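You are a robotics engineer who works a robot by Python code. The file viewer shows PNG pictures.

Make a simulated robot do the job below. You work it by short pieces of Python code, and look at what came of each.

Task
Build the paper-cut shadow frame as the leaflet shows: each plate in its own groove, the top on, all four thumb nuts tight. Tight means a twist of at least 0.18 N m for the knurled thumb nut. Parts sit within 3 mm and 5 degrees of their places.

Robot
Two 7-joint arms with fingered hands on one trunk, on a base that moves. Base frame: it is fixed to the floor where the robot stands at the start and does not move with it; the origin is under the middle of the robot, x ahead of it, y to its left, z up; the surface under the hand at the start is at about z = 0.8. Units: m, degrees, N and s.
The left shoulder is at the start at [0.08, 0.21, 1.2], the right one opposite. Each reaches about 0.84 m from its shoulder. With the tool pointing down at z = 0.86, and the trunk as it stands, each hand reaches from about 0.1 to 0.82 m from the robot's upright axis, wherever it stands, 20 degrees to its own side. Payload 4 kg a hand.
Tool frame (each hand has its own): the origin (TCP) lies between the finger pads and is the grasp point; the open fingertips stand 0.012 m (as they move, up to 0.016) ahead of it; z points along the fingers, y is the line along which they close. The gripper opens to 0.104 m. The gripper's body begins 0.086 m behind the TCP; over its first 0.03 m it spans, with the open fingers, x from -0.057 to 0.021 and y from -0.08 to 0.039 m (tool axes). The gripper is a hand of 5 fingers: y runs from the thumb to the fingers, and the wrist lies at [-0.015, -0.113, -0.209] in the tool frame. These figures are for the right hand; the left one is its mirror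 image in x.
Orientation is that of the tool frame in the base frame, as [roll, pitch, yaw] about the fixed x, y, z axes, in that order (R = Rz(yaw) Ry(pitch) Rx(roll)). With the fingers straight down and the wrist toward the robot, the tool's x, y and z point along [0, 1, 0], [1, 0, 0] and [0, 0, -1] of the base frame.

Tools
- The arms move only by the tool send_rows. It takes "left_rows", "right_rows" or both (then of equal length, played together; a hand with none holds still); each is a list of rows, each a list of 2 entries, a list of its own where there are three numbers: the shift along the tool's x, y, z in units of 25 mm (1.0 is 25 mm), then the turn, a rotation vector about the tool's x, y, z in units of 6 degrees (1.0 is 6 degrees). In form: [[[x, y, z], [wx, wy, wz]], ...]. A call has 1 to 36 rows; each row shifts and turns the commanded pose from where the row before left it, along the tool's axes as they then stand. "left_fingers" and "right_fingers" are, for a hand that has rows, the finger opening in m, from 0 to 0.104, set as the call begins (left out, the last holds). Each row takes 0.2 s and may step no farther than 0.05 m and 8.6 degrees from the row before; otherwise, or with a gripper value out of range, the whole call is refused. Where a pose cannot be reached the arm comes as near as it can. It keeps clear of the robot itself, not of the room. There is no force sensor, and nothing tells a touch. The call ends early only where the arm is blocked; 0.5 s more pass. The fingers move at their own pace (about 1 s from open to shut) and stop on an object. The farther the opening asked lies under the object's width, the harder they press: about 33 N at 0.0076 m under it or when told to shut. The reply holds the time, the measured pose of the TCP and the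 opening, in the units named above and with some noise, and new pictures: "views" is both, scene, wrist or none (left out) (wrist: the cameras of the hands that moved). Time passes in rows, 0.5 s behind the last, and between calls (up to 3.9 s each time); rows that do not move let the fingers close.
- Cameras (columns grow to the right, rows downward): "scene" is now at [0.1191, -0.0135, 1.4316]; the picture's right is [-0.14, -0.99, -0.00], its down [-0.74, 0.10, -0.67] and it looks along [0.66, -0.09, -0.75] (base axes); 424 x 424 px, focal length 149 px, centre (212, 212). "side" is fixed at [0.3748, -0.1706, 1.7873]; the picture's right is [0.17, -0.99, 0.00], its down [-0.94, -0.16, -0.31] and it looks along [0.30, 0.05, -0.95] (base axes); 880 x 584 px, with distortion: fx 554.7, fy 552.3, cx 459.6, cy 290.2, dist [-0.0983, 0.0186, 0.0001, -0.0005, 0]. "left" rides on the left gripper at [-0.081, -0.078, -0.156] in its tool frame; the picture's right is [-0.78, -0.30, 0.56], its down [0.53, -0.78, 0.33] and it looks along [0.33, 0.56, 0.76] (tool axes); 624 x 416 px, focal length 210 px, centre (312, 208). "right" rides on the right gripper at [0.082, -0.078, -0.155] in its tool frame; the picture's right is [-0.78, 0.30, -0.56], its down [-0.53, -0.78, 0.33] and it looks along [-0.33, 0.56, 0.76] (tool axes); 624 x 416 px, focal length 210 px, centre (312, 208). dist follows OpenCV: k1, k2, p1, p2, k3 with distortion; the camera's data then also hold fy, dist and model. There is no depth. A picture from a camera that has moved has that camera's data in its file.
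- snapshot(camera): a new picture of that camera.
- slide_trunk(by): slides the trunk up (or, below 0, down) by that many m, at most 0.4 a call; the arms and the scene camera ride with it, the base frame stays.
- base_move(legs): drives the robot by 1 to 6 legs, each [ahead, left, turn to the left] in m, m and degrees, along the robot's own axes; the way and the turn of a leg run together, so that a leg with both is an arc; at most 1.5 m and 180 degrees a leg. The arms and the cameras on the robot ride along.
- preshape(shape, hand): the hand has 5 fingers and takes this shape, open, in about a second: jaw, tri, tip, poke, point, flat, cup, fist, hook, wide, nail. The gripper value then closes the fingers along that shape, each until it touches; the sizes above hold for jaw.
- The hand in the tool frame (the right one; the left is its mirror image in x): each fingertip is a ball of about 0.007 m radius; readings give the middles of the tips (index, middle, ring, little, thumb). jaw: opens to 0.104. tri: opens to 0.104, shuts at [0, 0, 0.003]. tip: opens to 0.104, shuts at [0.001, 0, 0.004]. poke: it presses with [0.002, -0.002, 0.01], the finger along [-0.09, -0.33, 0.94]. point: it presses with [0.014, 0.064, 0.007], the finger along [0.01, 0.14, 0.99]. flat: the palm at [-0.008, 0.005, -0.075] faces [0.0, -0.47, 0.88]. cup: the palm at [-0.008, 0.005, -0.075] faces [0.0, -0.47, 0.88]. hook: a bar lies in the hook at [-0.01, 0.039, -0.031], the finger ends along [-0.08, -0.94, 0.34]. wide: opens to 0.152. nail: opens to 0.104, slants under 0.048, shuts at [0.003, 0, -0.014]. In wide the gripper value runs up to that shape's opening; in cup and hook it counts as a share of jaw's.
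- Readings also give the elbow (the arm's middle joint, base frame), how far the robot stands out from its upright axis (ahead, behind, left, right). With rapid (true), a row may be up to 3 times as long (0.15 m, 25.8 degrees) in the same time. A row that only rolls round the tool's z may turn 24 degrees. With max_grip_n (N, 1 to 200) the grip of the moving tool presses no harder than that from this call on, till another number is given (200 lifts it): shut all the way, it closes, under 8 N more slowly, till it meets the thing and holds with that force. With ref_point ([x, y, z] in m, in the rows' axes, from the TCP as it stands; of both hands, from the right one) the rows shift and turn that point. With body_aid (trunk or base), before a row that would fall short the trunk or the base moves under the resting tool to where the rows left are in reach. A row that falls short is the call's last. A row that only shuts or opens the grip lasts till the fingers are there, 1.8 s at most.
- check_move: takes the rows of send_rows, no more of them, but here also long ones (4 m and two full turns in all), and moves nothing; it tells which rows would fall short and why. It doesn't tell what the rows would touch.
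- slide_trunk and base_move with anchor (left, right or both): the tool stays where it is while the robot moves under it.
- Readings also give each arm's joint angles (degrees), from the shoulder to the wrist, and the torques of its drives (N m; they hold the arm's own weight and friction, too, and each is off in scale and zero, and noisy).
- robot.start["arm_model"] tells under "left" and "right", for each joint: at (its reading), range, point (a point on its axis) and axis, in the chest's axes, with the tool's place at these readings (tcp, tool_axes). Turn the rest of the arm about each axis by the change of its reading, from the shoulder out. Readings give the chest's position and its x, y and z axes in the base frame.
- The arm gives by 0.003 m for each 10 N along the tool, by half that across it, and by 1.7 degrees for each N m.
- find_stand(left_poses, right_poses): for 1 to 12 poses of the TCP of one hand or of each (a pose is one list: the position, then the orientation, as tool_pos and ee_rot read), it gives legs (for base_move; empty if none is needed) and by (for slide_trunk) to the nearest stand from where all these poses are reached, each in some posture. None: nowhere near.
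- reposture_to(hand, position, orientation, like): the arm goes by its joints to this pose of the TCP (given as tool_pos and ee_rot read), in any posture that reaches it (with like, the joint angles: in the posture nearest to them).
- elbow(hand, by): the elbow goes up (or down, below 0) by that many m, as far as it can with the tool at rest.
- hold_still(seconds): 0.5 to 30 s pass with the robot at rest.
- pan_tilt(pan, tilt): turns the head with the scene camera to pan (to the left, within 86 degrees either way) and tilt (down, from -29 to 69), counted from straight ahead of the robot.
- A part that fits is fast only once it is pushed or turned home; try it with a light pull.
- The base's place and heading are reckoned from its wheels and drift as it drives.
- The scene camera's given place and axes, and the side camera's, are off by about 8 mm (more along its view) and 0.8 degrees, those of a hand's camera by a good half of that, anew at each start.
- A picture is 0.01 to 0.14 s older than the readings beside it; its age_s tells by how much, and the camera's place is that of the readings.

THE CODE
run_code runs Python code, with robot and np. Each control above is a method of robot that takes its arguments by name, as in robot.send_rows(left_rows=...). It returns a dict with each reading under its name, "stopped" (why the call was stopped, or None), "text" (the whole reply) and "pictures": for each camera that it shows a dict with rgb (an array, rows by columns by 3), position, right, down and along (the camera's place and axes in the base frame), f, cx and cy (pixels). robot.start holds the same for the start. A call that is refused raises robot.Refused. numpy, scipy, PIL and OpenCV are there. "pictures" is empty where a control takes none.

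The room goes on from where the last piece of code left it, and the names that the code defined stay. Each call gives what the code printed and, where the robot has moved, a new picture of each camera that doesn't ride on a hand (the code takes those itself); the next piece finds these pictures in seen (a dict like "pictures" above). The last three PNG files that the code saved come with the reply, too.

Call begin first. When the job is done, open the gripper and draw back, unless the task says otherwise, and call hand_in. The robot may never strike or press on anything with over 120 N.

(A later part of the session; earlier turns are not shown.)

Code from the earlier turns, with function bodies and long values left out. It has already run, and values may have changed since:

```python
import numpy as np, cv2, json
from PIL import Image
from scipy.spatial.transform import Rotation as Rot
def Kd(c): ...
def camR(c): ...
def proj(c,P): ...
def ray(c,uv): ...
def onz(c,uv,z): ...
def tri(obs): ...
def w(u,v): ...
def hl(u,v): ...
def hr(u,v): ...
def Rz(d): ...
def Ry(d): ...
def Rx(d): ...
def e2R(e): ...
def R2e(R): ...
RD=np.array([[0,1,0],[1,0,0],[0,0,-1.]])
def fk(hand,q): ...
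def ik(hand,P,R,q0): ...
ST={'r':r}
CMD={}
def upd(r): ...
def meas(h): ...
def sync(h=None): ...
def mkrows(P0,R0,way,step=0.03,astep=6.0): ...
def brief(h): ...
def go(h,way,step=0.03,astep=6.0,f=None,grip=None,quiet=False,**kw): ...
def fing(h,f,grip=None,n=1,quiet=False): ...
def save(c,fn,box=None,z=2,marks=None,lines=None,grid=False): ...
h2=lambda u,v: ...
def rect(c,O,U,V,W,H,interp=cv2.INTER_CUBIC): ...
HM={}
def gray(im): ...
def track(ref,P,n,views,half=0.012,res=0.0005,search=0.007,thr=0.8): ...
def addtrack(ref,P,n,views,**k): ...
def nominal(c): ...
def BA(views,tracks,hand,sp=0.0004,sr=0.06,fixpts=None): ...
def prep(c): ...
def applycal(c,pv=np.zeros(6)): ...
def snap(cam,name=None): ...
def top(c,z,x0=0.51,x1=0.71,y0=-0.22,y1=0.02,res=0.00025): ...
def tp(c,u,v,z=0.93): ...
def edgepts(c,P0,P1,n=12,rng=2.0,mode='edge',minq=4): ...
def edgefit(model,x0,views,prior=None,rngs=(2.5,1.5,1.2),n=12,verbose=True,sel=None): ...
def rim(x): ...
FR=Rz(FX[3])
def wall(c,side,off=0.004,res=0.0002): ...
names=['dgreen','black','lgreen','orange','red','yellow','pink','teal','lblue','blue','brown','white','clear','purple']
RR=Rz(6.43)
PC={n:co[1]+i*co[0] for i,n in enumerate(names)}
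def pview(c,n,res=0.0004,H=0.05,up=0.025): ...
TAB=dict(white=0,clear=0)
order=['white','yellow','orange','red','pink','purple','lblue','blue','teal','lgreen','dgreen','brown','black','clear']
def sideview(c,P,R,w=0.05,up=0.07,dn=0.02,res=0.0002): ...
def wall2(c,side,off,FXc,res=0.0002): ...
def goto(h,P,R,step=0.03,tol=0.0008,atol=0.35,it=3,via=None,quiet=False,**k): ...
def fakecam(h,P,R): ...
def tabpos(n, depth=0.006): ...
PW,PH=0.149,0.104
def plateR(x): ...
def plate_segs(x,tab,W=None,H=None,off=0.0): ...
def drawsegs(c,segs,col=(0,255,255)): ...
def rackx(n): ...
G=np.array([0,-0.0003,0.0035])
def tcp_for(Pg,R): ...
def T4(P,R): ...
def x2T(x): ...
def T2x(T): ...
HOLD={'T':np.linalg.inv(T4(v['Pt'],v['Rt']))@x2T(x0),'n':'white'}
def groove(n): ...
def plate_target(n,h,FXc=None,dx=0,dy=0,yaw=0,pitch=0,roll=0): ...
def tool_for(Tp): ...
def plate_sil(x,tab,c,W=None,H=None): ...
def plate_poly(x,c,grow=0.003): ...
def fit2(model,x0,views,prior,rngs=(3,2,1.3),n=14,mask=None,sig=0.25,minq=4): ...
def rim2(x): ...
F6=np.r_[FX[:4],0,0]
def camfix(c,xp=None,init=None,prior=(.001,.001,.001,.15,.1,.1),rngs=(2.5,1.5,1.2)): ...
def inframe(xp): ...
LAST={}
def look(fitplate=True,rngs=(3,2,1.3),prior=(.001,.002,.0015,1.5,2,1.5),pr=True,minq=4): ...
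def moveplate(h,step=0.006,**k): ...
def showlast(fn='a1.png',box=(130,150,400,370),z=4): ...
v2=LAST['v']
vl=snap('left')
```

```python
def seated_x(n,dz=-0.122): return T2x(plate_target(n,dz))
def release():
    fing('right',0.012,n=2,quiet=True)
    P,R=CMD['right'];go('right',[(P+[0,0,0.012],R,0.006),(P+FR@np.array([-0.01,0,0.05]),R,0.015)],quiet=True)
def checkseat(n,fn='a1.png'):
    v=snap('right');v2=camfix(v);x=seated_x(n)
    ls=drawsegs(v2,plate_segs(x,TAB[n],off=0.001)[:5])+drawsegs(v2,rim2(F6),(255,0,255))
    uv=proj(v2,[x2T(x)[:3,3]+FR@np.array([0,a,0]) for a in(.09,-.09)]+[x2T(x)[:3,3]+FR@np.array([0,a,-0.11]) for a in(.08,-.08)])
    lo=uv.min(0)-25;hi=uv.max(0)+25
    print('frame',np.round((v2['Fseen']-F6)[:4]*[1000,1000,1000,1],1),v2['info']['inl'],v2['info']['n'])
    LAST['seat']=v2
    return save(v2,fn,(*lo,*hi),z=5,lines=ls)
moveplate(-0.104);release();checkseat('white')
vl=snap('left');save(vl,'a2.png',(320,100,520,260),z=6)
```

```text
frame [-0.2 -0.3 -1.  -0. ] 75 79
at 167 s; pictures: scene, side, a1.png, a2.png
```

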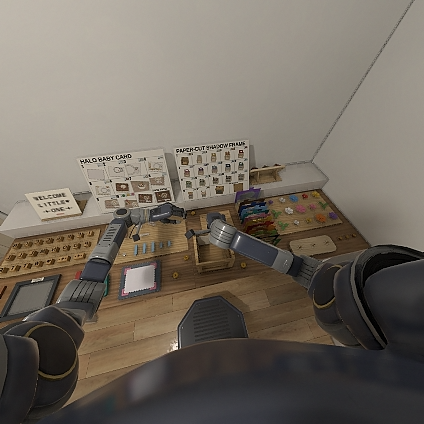

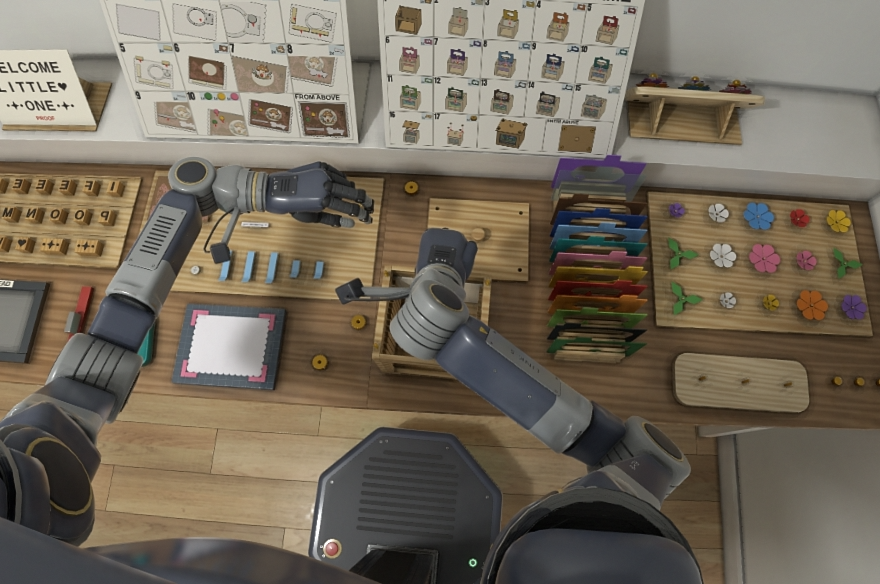

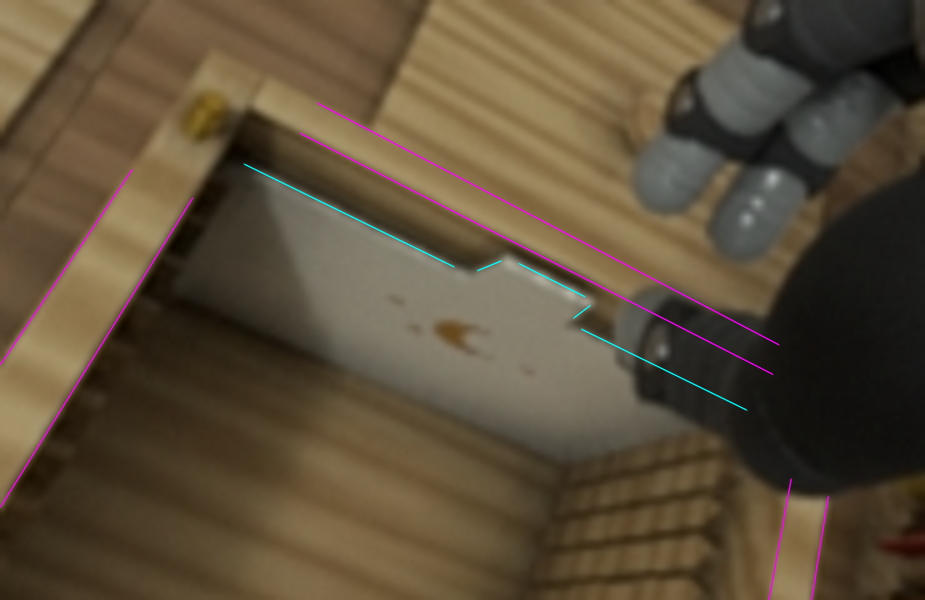

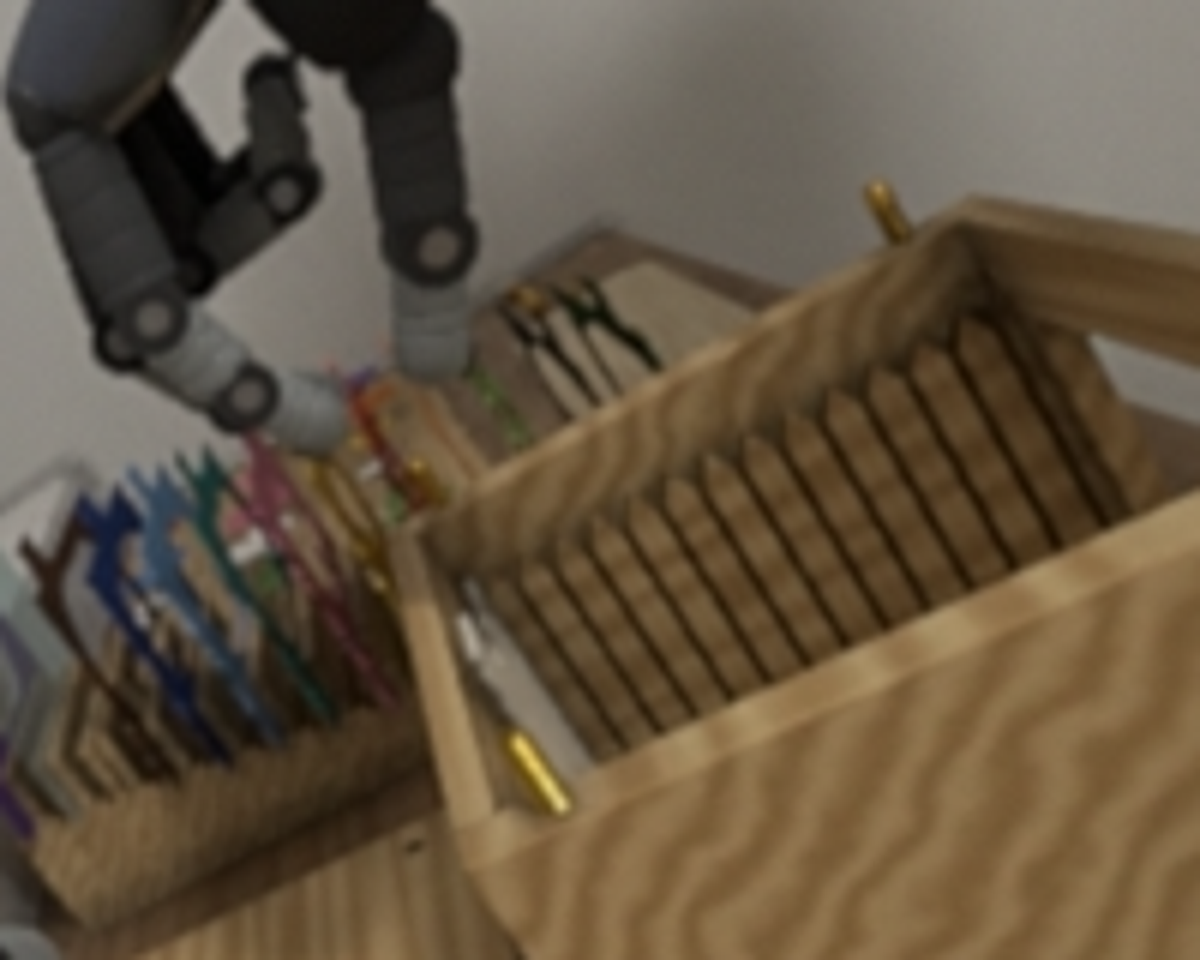

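```python
def segdist(P,a,b):
    d=b-a;t=np.clip((P-a)@d/(d@d),0,1);return np.linalg.norm(P-a-t[:,None]*d,axis=1)
def outline(n):
    ys=np.arange(-0.0745,0.0746,0.001);t=TAB[n]
    z=np.clip((0.014-abs(ys-t))*9,0,0.018)
    pts=[(y,zz) for y,zz in zip(ys,z)]+[(t+s*(0.014-k/9),k) for s in(1,-1) for k in np.arange(0,0.018,0.002)]
    return np.array([PC[n]+RR@np.array([0,y,zz]) for y,zz in pts])
def clearance(n,left,tilt,dx,depth=0.0075):
    R=Rz(6.43)@Ry(tilt)@RD;P=tcp_for(tabpos(n,depth)+RR@np.array([dx,0,0]),R)
    caps=[((.0087,.0105,.004),(.0087,.019,-.010),.007),((-.0087,.0105,.004),(-.0087,.0255,-.009),.007),((0,-.011,.003),(0,-.0205,-.016),.0083)]
    i=names.index(n);out=[]
    for j in(i+1,i-1):
        if 0<=j<14 and names[j] in left:
            O=outline(names[j]);out.append(min(segdist(O,P+R@np.array(a),P+R@np.array(b)).min()-r-0.001 for a,b,r in caps))
        else: out.append(0.05)
    return np.array(out)*1000
PLAN={}
for k,n in enumerate(order):
    left=order[k+1:]
    best=None
    for tilt in(-4.5,-8,-11,-14,-18):
        c_=clearance(n,left,tilt,0)
        if best is None or min(c_.min(),1.5)>min(best[1].min(),1.5)+0.1: best=(tilt,c_)
    PLAN[n]=best[0];print(n,best[0],best[1].round(1))
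def pick(n,grip=16):
    tilt=PLAN[n];Rg=Rz(6.43)@Ry(tilt)@RD;R1=Rz(6.43)@Ry(-4.5)@RD
    Pg=tabpos(n,0.0075)+RR@np.array([-0.0003,0,0])
    P,R=CMD['right'];zc=max(1.03,Pg[2]+0.05)
    go('right',[((P[0],P[1],max(P[2],zc)),None),((Pg[0],Pg[1],zc),Rg)],f=0.009,step=0.035,quiet=True)
    goto('right',tcp_for(Pg+[0,0,0.019],Rg),Rg,step=0.015,quiet=True,tol=0.001)
    v=snap('right')
    # check the plate's place in this picture
    x,info=fit2(lambda x,c:plate_sil(x,TAB[n],c)[:2]+plate_segs(x,TAB[n],off=0.001)[2:5],rackx(n),[v],(.0015,.001,.0007,.2,.2,.2),rngs=(2.2,1.3),n=8)
    d=RR.T@(x[:3]-PC[n]);print(n,'seen off by',(d*1000).round(1),info['inl'],info['n'],'w',ST['r']['right_gripper_width'])
    assert np.abs(d).max()<0.004
    Pg=Pg+RR@(d*[0.7,0.5,0])
    CMD['right']=(v['Pt'],v['Rt'])
    go('right',[(tcp_for(Pg,Rg),Rg,0.004)],quiet=True)
    v=snap('right');e=RR.T@(v['Pt']+v['Rt']@G-Pg);print(' at tab, off',(e*1000).round(1))
    if abs(e[1])>0.0015 or abs(e[2])>0.0012 or abs(e[0])>0.002:
        CMD['right']=(v['Pt'],v['Rt']);go('right',[(tcp_for(Pg,Rg),Rg,0.004)],quiet=True)
        v=snap('right');e=RR.T@(v['Pt']+v['Rt']@G-Pg);print(' at tab, off',(e*1000).round(1))
    fing('right',0.0,grip=grip,n=1,quiet=True)
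    v=snap('right');LAST['grasp']=v;Pn=v['Pt']+v['Rt']@G
    tips=np.array(ST['r']['right_fingertips']);print(' tips',(tips[[0,1,4]]*1000).round(1).tolist())
    assert tips[[0,1],1].mean()-tips[4,1]>0.009,'nothing between the fingers?'
    HOLD['n']=n
    Tp=x2T(rackx(n));Tp[:3,3]+=RR@np.array([(RR.T@(Pn-PC[n]))[0],d[1]*0.5,0])
    HOLD['T']=np.linalg.inv(T4(tcp_for(Pn,R1),R1))@Tp
    CMD['right']=(v['Pt'],v['Rt'])
    go('right',[(tcp_for(Pg+[0,0,0.006],Rg),Rg,0.003),(tcp_for(Pg+[0,0,0.014],R1),R1,0.004),(tcp_for(Pg+[0,0,0.05],R1),R1,0.007),(tcp_for(Pg+[0,0,0.15],R1),R1,0.015)],astep=3,quiet=True)
    v=snap('right');LAST['lift']=v
    xp=T2x(T4(v['Pt'],v['Rt'])@HOLD['T'])
    return save(v,None,(150,150,420,400),z=3.5,lines=drawsegs(v,plate_sil(xp,TAB[n],v)))
Image.fromarray(pick('yellow')).save('a1.png');save(LAST['grasp'],'a2.png',(220,180,360,320),z=5)
```

```text
white -18 [-1.3  8.3]
yellow -4.5 [1.3 1.8]
orange -18 [1.1 8.3]
red -4.5 [50. 50.]
pink -4.5 [ 5.8 50. ]
purple -4.5 [50.  -0.1]
lblue -14 [-0.1 -0.1]
blue -4.5 [ 5.8 50. ]
teal -4.5 [50. 50.]
lgreen -4.5 [50.   8.7]
dgreen -14 [ 1.5 50. ]
brown -4.5 [50. 50.]
black -4.5 [50. 50.]
clear -4.5 [50. 50.]
yellow seen off by [-0.6  0.6 -0.1] 16 16 w 0.0092
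 at tab, off [ 0.8 -0.8 -0.3]
 tips [[9.0, 5.8, 3.8], [-9.2, 7.6, 4.4], [0.0, -6.5, 3.1]]
at 180 s; pictures: scene, side, a1.png, a2.png
```

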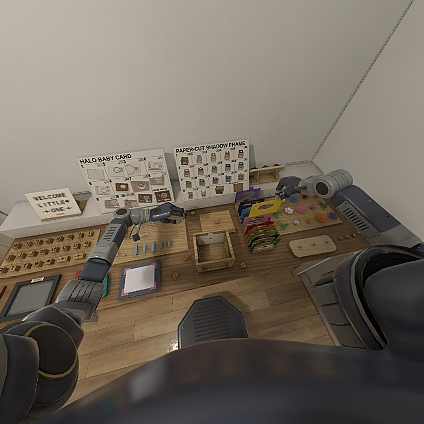

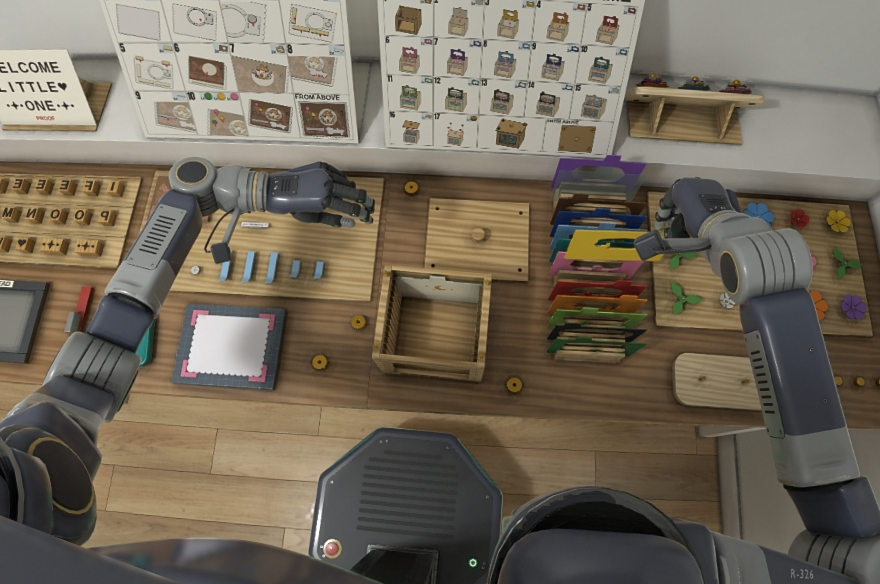

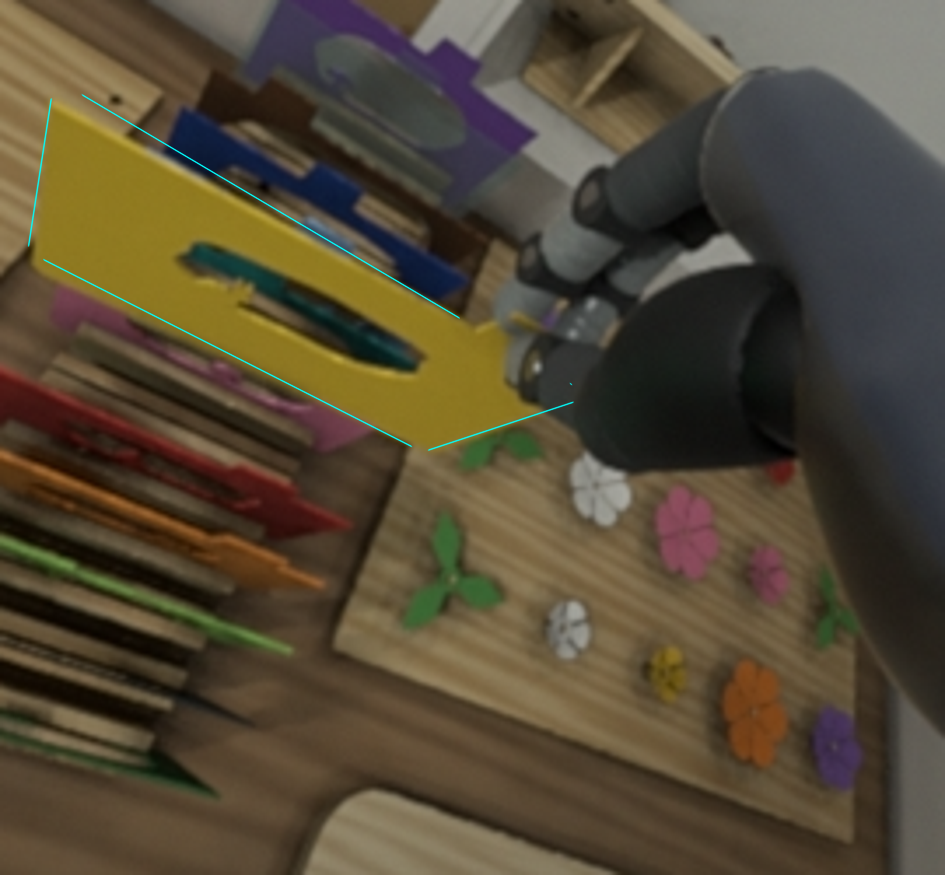

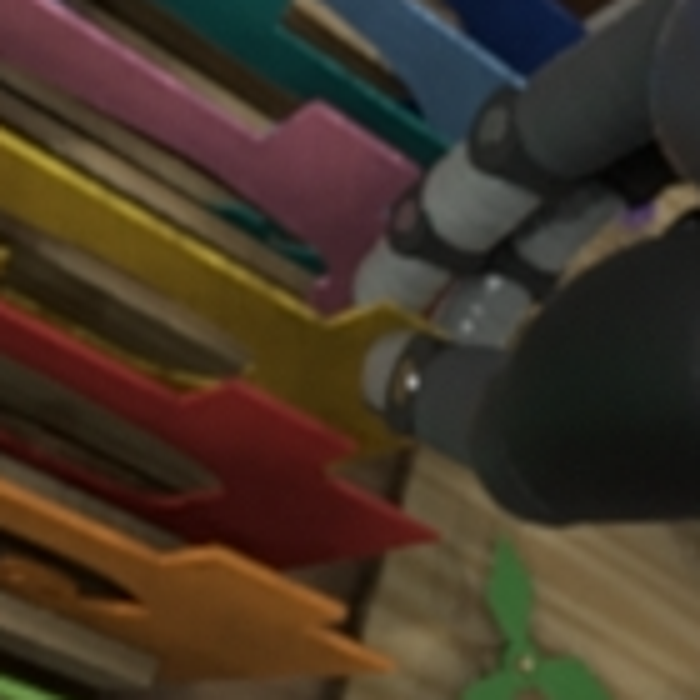

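```python
def coarse(v,amp=(6,6,4)):
    n=HOLD['n'];Tt=T4(v['Pt'],v['Rt']);Tp=Tt@HOLD['T'];Pg=v['Pt']+v['Rt']@G
    im=cv2.GaussianBlur(v['rgb'].astype(np.float32),(0,0),0.8)
    S=np.array(plate_sil(T2x(Tp),TAB[n],v));s=(np.arange(12)+.5)/12
    P=(S[:,None,0]+(S[:,None,1]-S[:,None,0])*s[None,:,None]).reshape(-1,3);D=np.repeat(S[:,1]-S[:,0],12,0)
    uv=proj(v,P);d=proj(v,P+D*0.01)-uv;d/=np.linalg.norm(d,axis=1)[:,None];nr=np.c_[-d[:,1],d[:,0]]
    okk=HM['right'][np.clip(uv[:,1].astype(int),0,415),np.clip(uv[:,0].astype(int),0,623)]>0;P=P[okk];nr=nr[okk]
    grid=np.array([(a,b,c_) for a in np.arange(-amp[0],amp[0]+.1,.5) for b in np.arange(-amp[1],amp[1]+.1,.5) for c_ in np.arange(-amp[2],amp[2]+.1,.5)])
    Rs=Tp[:3,:3]@Rot.from_euler('ZYX',grid,degrees=True).as_matrix()@Tp[:3,:3].T
    Q=(np.einsum('gij,nj->gni',Rs,P-Pg)+Pg-v['position'])@camR(v).T
    U=Q[...,:2]/Q[...,2:]*v['f']+[311.5,207.5]
    sm=lambda U:cv2.remap(im,U[...,0].astype(np.float32),U[...,1].astype(np.float32),cv2.INTER_LINEAR)
    g=np.linalg.norm(sm(U+nr*1.1)-sm(U-nr*1.1),axis=2);sc=np.sqrt(np.minimum(g,60)).mean(1)-0.004*(grid**2).sum(1)
    j=sc.argmax();Tn=T4(Pg+Rs[j]@(Tp[:3,3]-Pg),Rs[j]@Tp[:3,:3]);HOLD['T']=np.linalg.inv(Tt)@Tn
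    print(' coarse',grid[j],round(sc[j],2),round(np.median(sc),2))
def carry():
    n=HOLD['n'];P1,R1=tool_for(plate_target(n,0.055));P2,R2=tool_for(plate_target(n,0.02))
    P,R=CMD['right'];zc=max(P[2],1.115)
    go('right',[((P[0],P[1],zc),None),((0.5*(P[0]+P1[0]),0.35*P[1]+0.65*P1[1],max(zc-0.005,P1[2])),None),(P1,R1),(P2,R2,0.015)],step=0.028,quiet=True)
    print(brief('right'))
def align(dx=0,h=0.005):
    for i in range(6):
        moveplate(h,dx=dx);look()
        Q=LAST['Q']
        if abs(Q[:2,1].mean())<0.6 and abs(Q[:2,0]-dx*1000).max()<1.3 and abs(Q[0,2]-Q[1,2])<2.5: return True
    return False
carry();coarse(snap('right'));look();showlast()
```

```text
right t=183.4 P=[ 0.6628 -0.14    1.076 ] e=[175.6, 0.2, 94.4] err(mm)=[ 0.5 -0.1  0.5] [-0.2  0.1 -0. ] w=0.0 q=[48.4, 56.3, -98.1, 121.0, 17.6, -86.6, 69.3] chest z=1.3747
 coarse [ 5.  -0.5 -1.5] 6.69 3.14
yellow corners [[-9.7, 70.1, 17.6], [3.5, -78.2, 22.4], [-10.5, 73.4, 121.5], [2.7, -74.9, 126.4]] chg [0.2 0.4 0.6] fit 53 60 | frame [-0.   0.1 -0.4  0. ] 76 81
at 183 s; pictures: scene, side, a1.png
```

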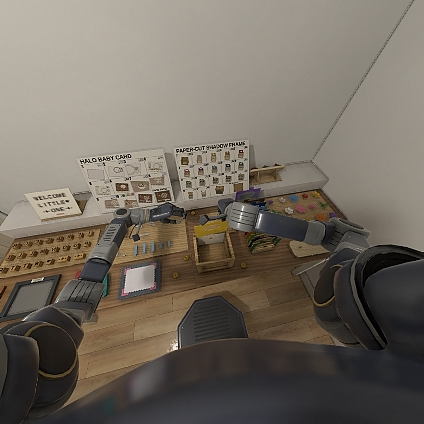

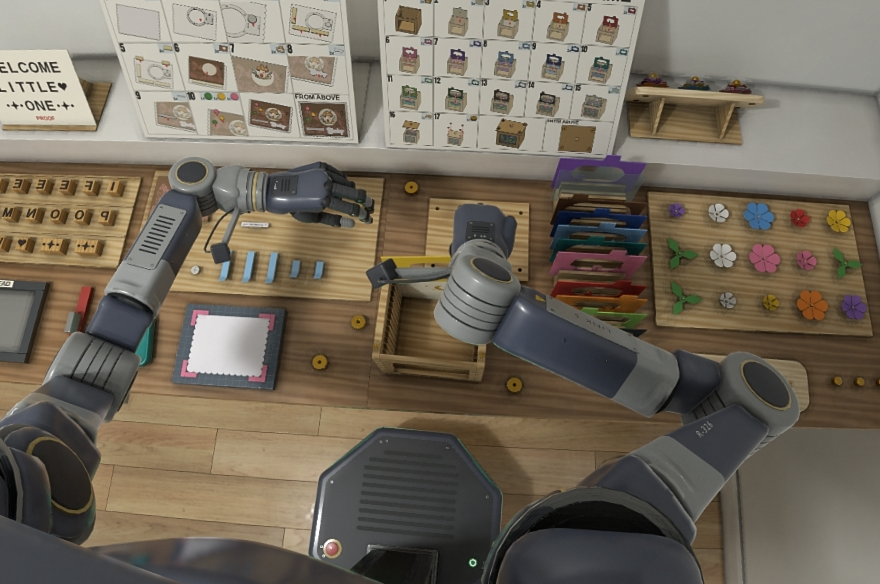

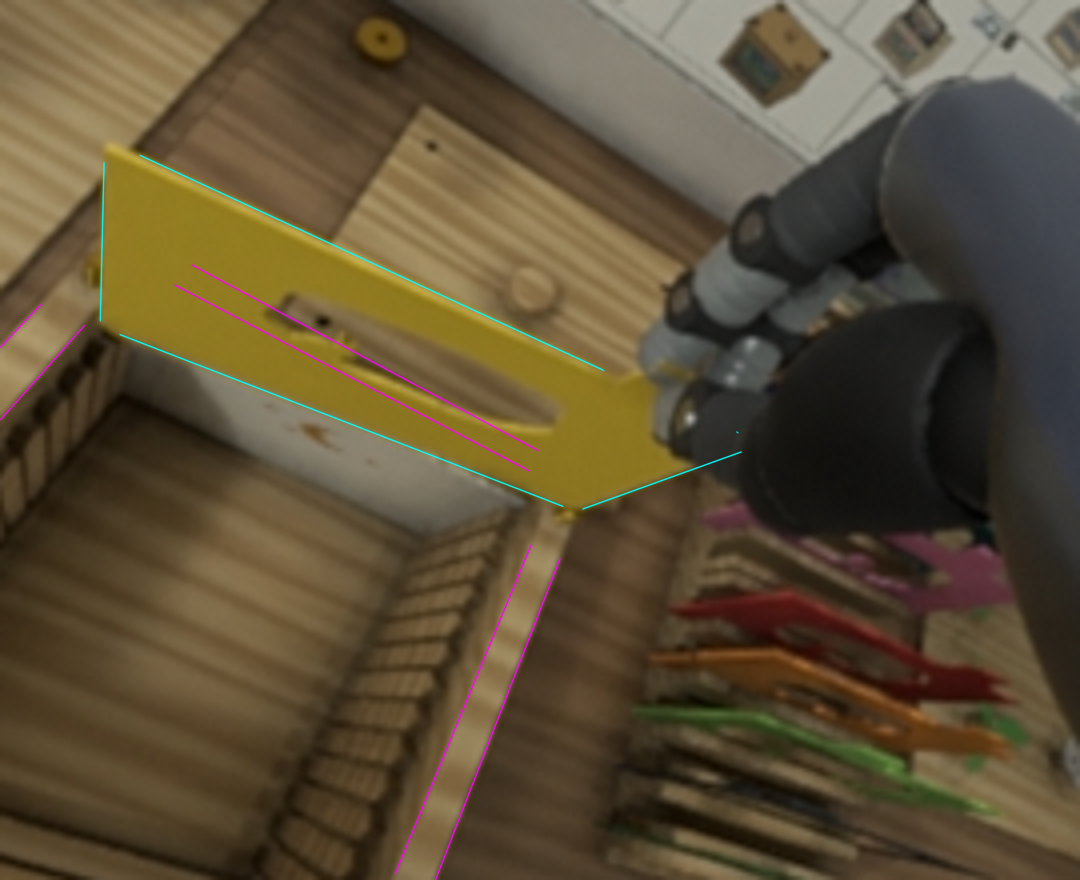

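```python
moveplate(0.022);look()
ok=align();print(ok);assert ok
moveplate(-0.009,step=0.004);look();showlast()
```

```text
yellow corners [[0.8, 74.0, 22.1], [-0.3, -75.0, 21.9], [1.6, 73.8, 126.1], [0.5, -75.2, 125.9]] chg [1.4 0.5 0.2] fit 43 59 | frame [ 0.2 -0.  -0.3  0. ] 80 83
yellow corners [[1.8, 75.9, 5.8], [0.7, -73.1, 4.9], [0.5, 75.3, 109.8], [-0.6, -73.6, 108.9]] chg [1.6 0.9 1.6] fit 54 62 | frame [ 0.2  0.2 -1.5  0. ] 78 83
yellow corners [[-0.4, 74.7, 6.3], [-0.1, -74.3, 6.3], [-0.1, 74.7, 110.3], [0.2, -74.3, 110.3]] chg [0.1 0.2 0.4] fit 46 58 | frame [ 0.2 -0.8 -0.6 -0.1] 82 84
True
yellow corners [[-0.2, 74.2, -10.4], [-0.5, -74.8, -10.3], [-0.1, 74.3, 93.6], [-0.4, -74.7, 93.7]] chg [0.3 0.2 0.5] fit 47 61 | frame [ 0.2 -0.3 -0.8 -0. ] 79 84
at 187 s; pictures: scene, side, a1.png
```

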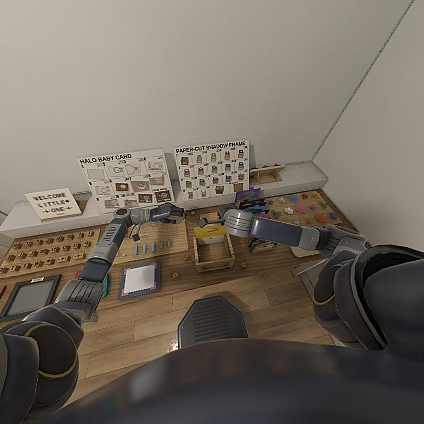

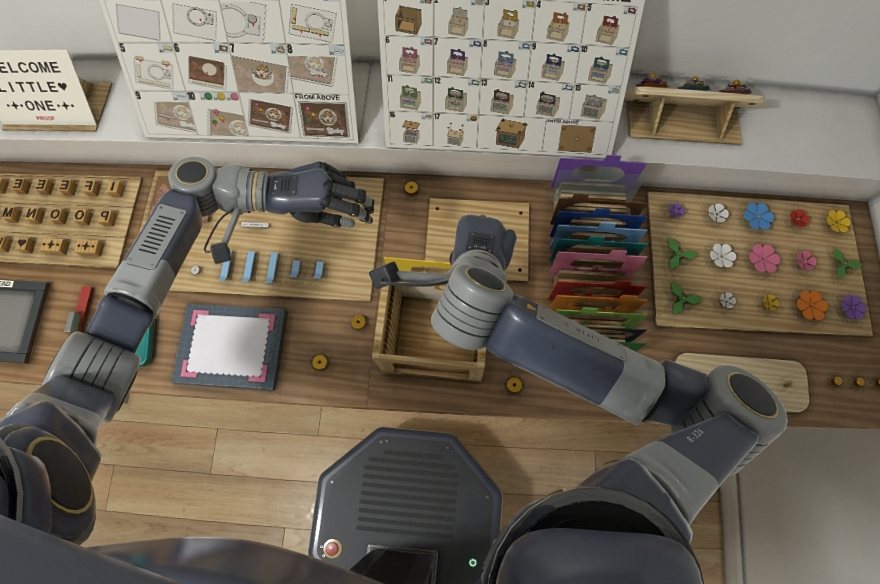

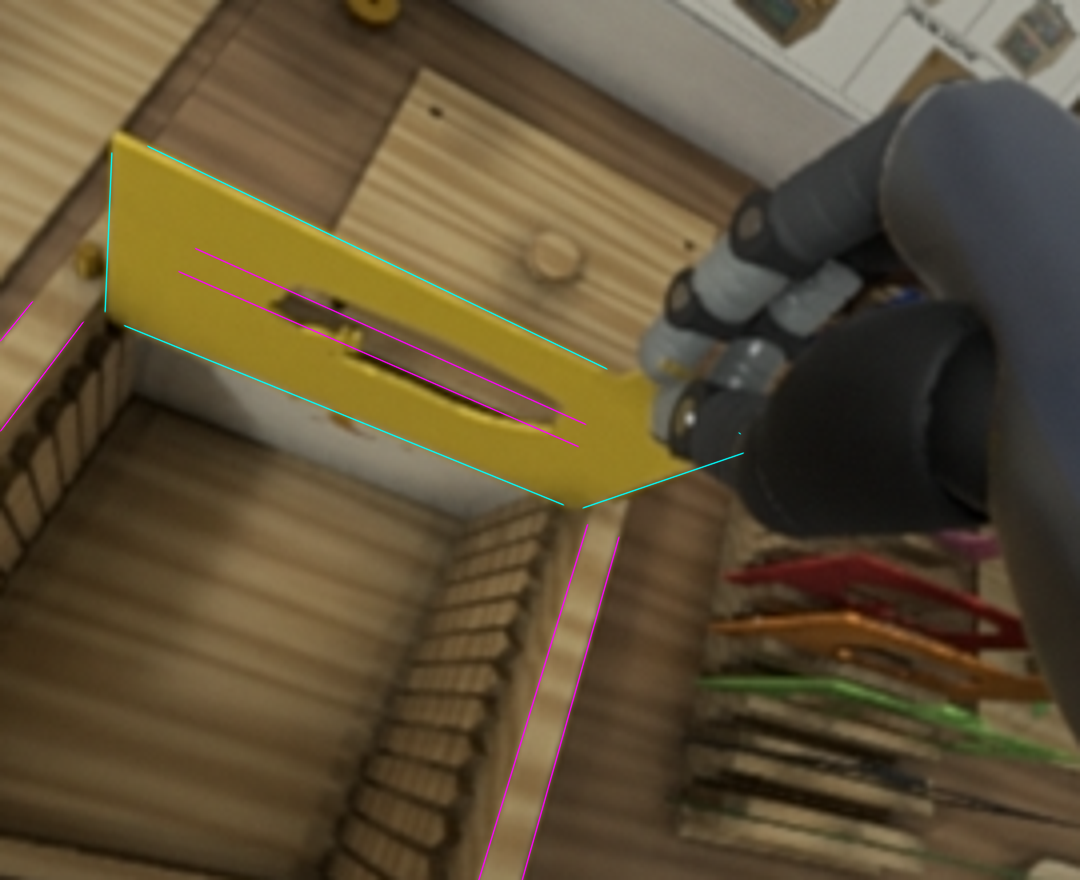

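```python
def finish():
    n=HOLD['n']
    moveplate(-0.036,step=0.005);look(fitplate=False)
    assert abs(LAST['dch'][2:,2]).max()<3.5 and LAST['info']['inl']>=8,'check'
    A=showlast(None,z=3)
    moveplate(-0.075,step=0.008);look(fitplate=False)
    assert abs(LAST['dch'][2:,2]).max()<3.5,'check'
    v2=LAST['v'];Gh=(np.linalg.inv(HOLD['T'])@np.r_[G,1])[2]      # grasp point over the plate's top edge
    hend=0.0112-Gh-PH
    moveplate(hend,step=0.006);look(fitplate=False)
    v2=LAST['v'];print(' tips over rim',(((v2['Pt']+v2['tips']@v2['Rt'].T)[[0,1,4],2]-F6[2])*1000).round(1),'hend',round(hend,4))
    assert abs(LAST['dch'][2:,2]).max()<4,'check'
    CMD['right']=(v2['Pt'],v2['Rt']);release();Bq=checkseat(n,None)
    return A,Bq
def mosaic(L,fn,w=None):
    H=max(a.shape[0] for a in L);Image.fromarray(np.hstack([np.pad(a,((0,H-a.shape[0]),(0,4),(0,0))) for a in L])).save(fn)
mosaic(finish(),'a1.png')
vl=snap('left');save(vl,'a2.png',(340,120,520,260),z=5)
```

```text
yellow corners [[0.7, 74.4, -35.3], [-0.2, -74.6, -35.7], [0.9, 74.1, 68.7], [-0.1, -74.9, 68.3]] chg [0.5 0.7 0.2] fit 17 21 | frame [-0.4 -0.1 -1.1  0. ] 72 78
yellow corners [[1.4, 73.8, -76.2], [1.5, -75.2, -74.5], [0.2, 75.0, 27.7], [0.2, -74.0, 29.5]] chg [0.3 2.  1.1] fit 15 15 | frame [ 0.2  0.2 -0.7 -0. ] 60 69
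yellow corners [[-0.5, 74.3, -100.9], [-1.2, -74.7, -101.4], [0.0, 73.9, 3.1], [-0.7, -75.1, 2.6]] chg [0.9 0.4 0.7] fit 14 14 | frame [-0.5  0.3 -0.2  0. ] 65 72
 tips over rim [11.2 12.5 11.3] hend -0.1019
frame [-0.6  0.2  0.  -0. ] 96 106
at 195 s; pictures: scene, side, a1.png, a2.png
```

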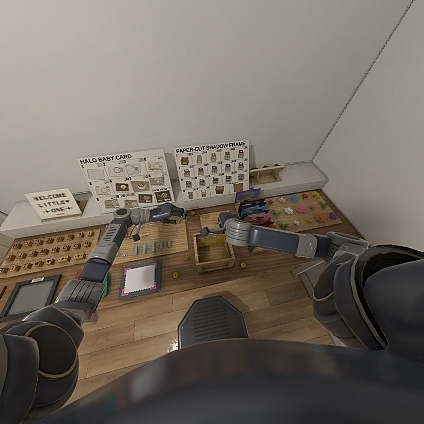

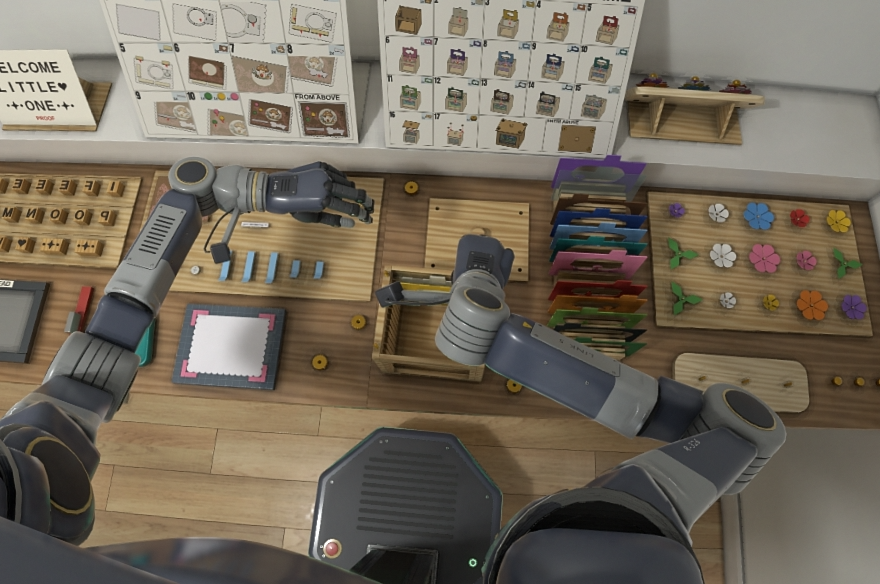

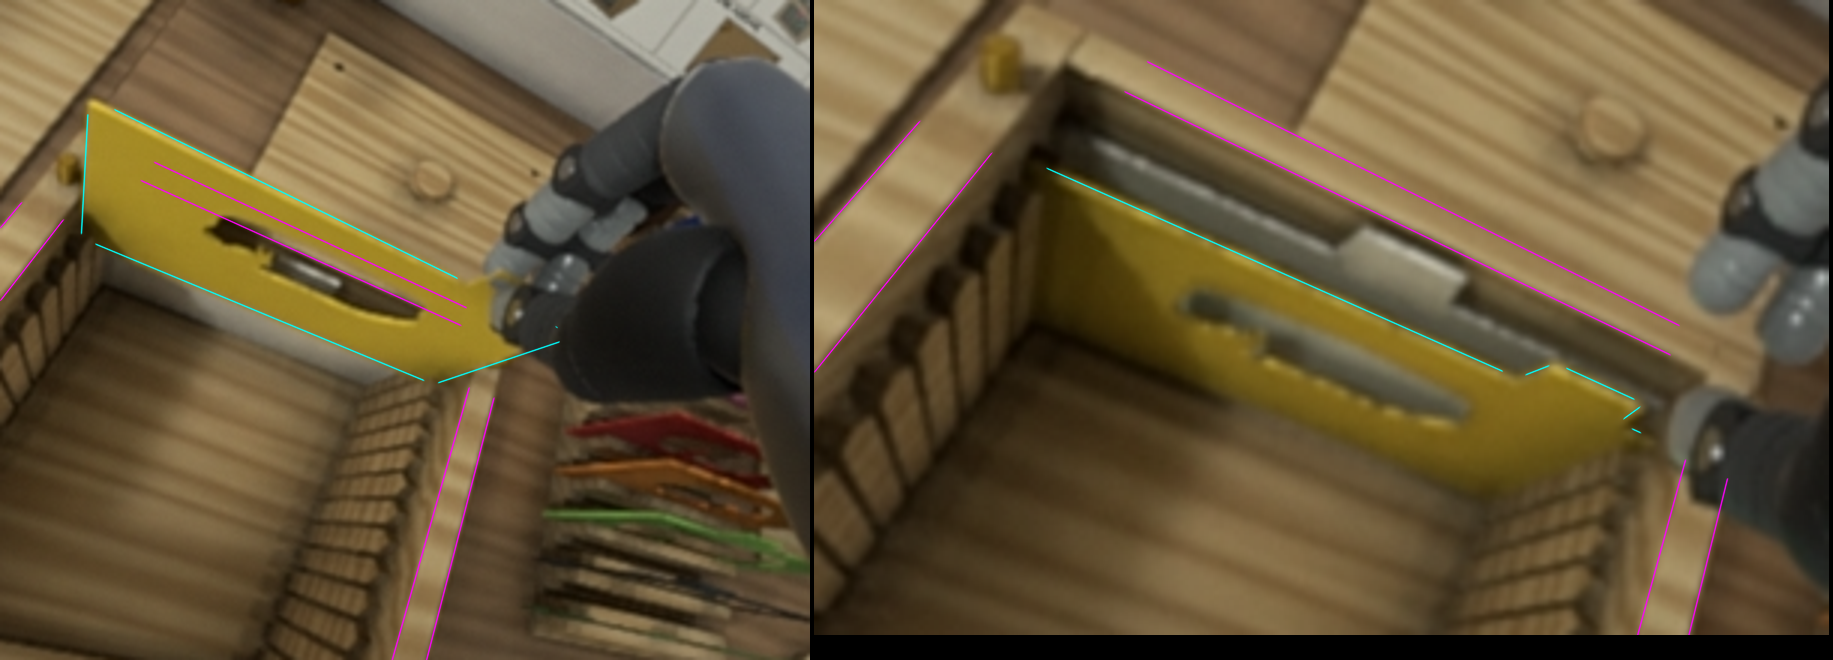

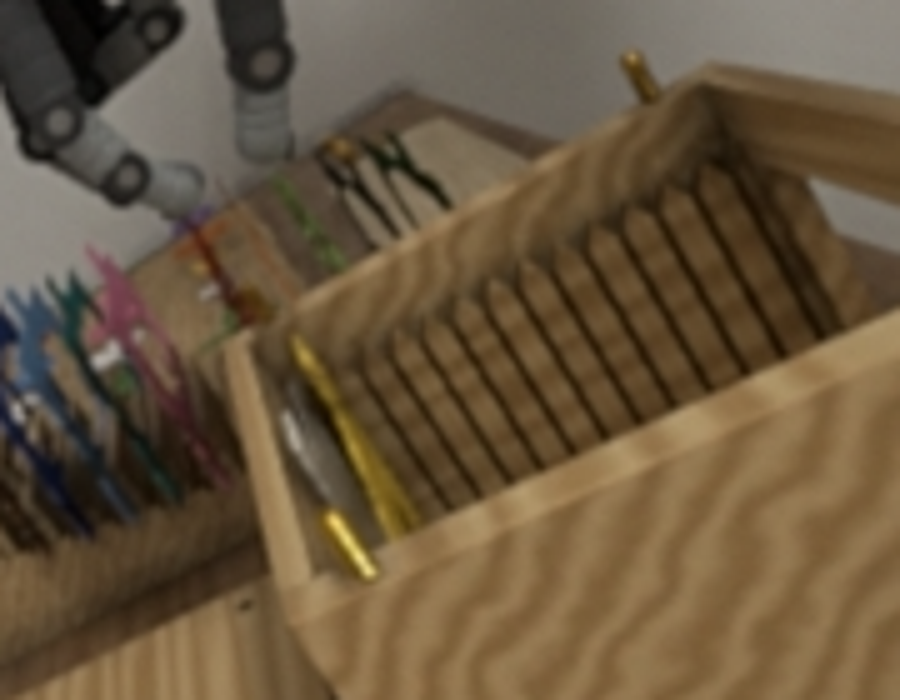

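```python
def carry():
    n=HOLD['n'];P1,R1=tool_for(plate_target(n,0.055));P2,R2=tool_for(plate_target(n,0.032))
    P,R=CMD['right'];zc=max(P[2],1.115)
    go('right',[((P[0],P[1],zc),None),((0.5*(P[0]+P1[0]),0.35*P[1]+0.65*P1[1],max(zc-0.005,P1[2])),None),(P1,R1),(P2,R2,0.015)],step=0.028,quiet=True)
    print(brief('right'))
def bring(n):
    A=pick(n);carry();coarse(snap('right'),amp=(8,6,4));look();Bq=showlast(None,z=3.3)
    mosaic([A,Bq],'a2.png')
    assert LAST['info']['inl']>=30,'weak fit'
    moveplate(0.022);look()
    ok=align();assert ok,'not aligned'
    moveplate(-0.009,step=0.004);look();showlast('a3.png',z=3.5)
bring('orange')
```

```text
orange seen off by [ 0.1  0.4 -0. ] 15 16 w 0.0104
 at tab, off [-0.3  1.   0.6]
 tips [[8.3, 5.9, 3.2], [-9.2, 6.2, 2.4], [0.3, -5.8, 1.6]]
right t=212.0 P=[ 0.6495 -0.1304  1.0856] e=[175.1, 0.3, 94.5] err(mm)=[-2.  -0.7 -2.5] [-0.3 -0.4  0.1] w=0.0012 q=[40.9, 76.9, -106.8, 123.4, 27.4, -82.5, 90.9] chest z=1.3744
 coarse [-1.5  1.5 -2.5] 5.37 2.8
orange corners [[-1.4, 68.4, 25.2], [-4.1, -80.5, 31.2], [-0.8, 72.5, 129.2], [-3.5, -76.3, 135.1]] chg [2.1 0.4 1.4] fit 53 59 | frame [-1.   0.4 -0.8 -0.1] 80 83
orange corners [[-0.4, 74.1, 22.3], [-0.1, -74.9, 21.0], [3.1, 73.1, 126.2], [3.4, -75.8, 124.9]] chg [3.  0.5 2.1] fit 44 59 | frame [-1.2 -0.5 -1.   0. ] 80 84
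orange corners [[-5.2, 77.3, 3.5], [-1.9, -71.6, 5.0], [-2.2, 78.5, 107.4], [1.1, -70.5, 109.0]] chg [3.7 1.5 2.1] fit 36 50 | frame [-0.6 -0.5  0.1  0. ] 75 80
orange corners [[2.6, 75.5, 8.1], [2.5, -73.4, 5.8], [-1.7, 73.9, 112.0], [-1.9, -75.0, 109.7]] chg [2.7 1.7 2.4] fit 41 57 | frame [-0.   0.7 -0.7 -0. ] 73 76
orange corners [[0.6, 72.2, 5.6], [-0.1, -76.8, 5.9], [0.5, 72.4, 109.6], [-0.2, -76.6, 109.9]] chg [0.5 0.8 1.4] fit 48 59 | frame [ 0.1 -0.2 -1.   0.1] 75 82
orange corners [[-0.8, 74.8, 5.3], [0.6, -74.2, 5.2], [-0.6, 74.7, 109.3], [0.8, -74.3, 109.2]] chg [0.8 0.4 0.7] fit 41 53 | frame [ 0.2  0.4 -0.7  0. ] 78 82
orange corners [[-1.0, 74.2, -8.8], [-0.9, -74.8, -8.7], [-0.8, 74.3, 95.2], [-0.8, -74.7, 95.3]] chg [0.1 0.2 0.2] fit 46 56 | frame [-0.4  0.6 -0.1 -0. ] 78 82
at 218 s; pictures: scene, side, a2.png, a3.png
```

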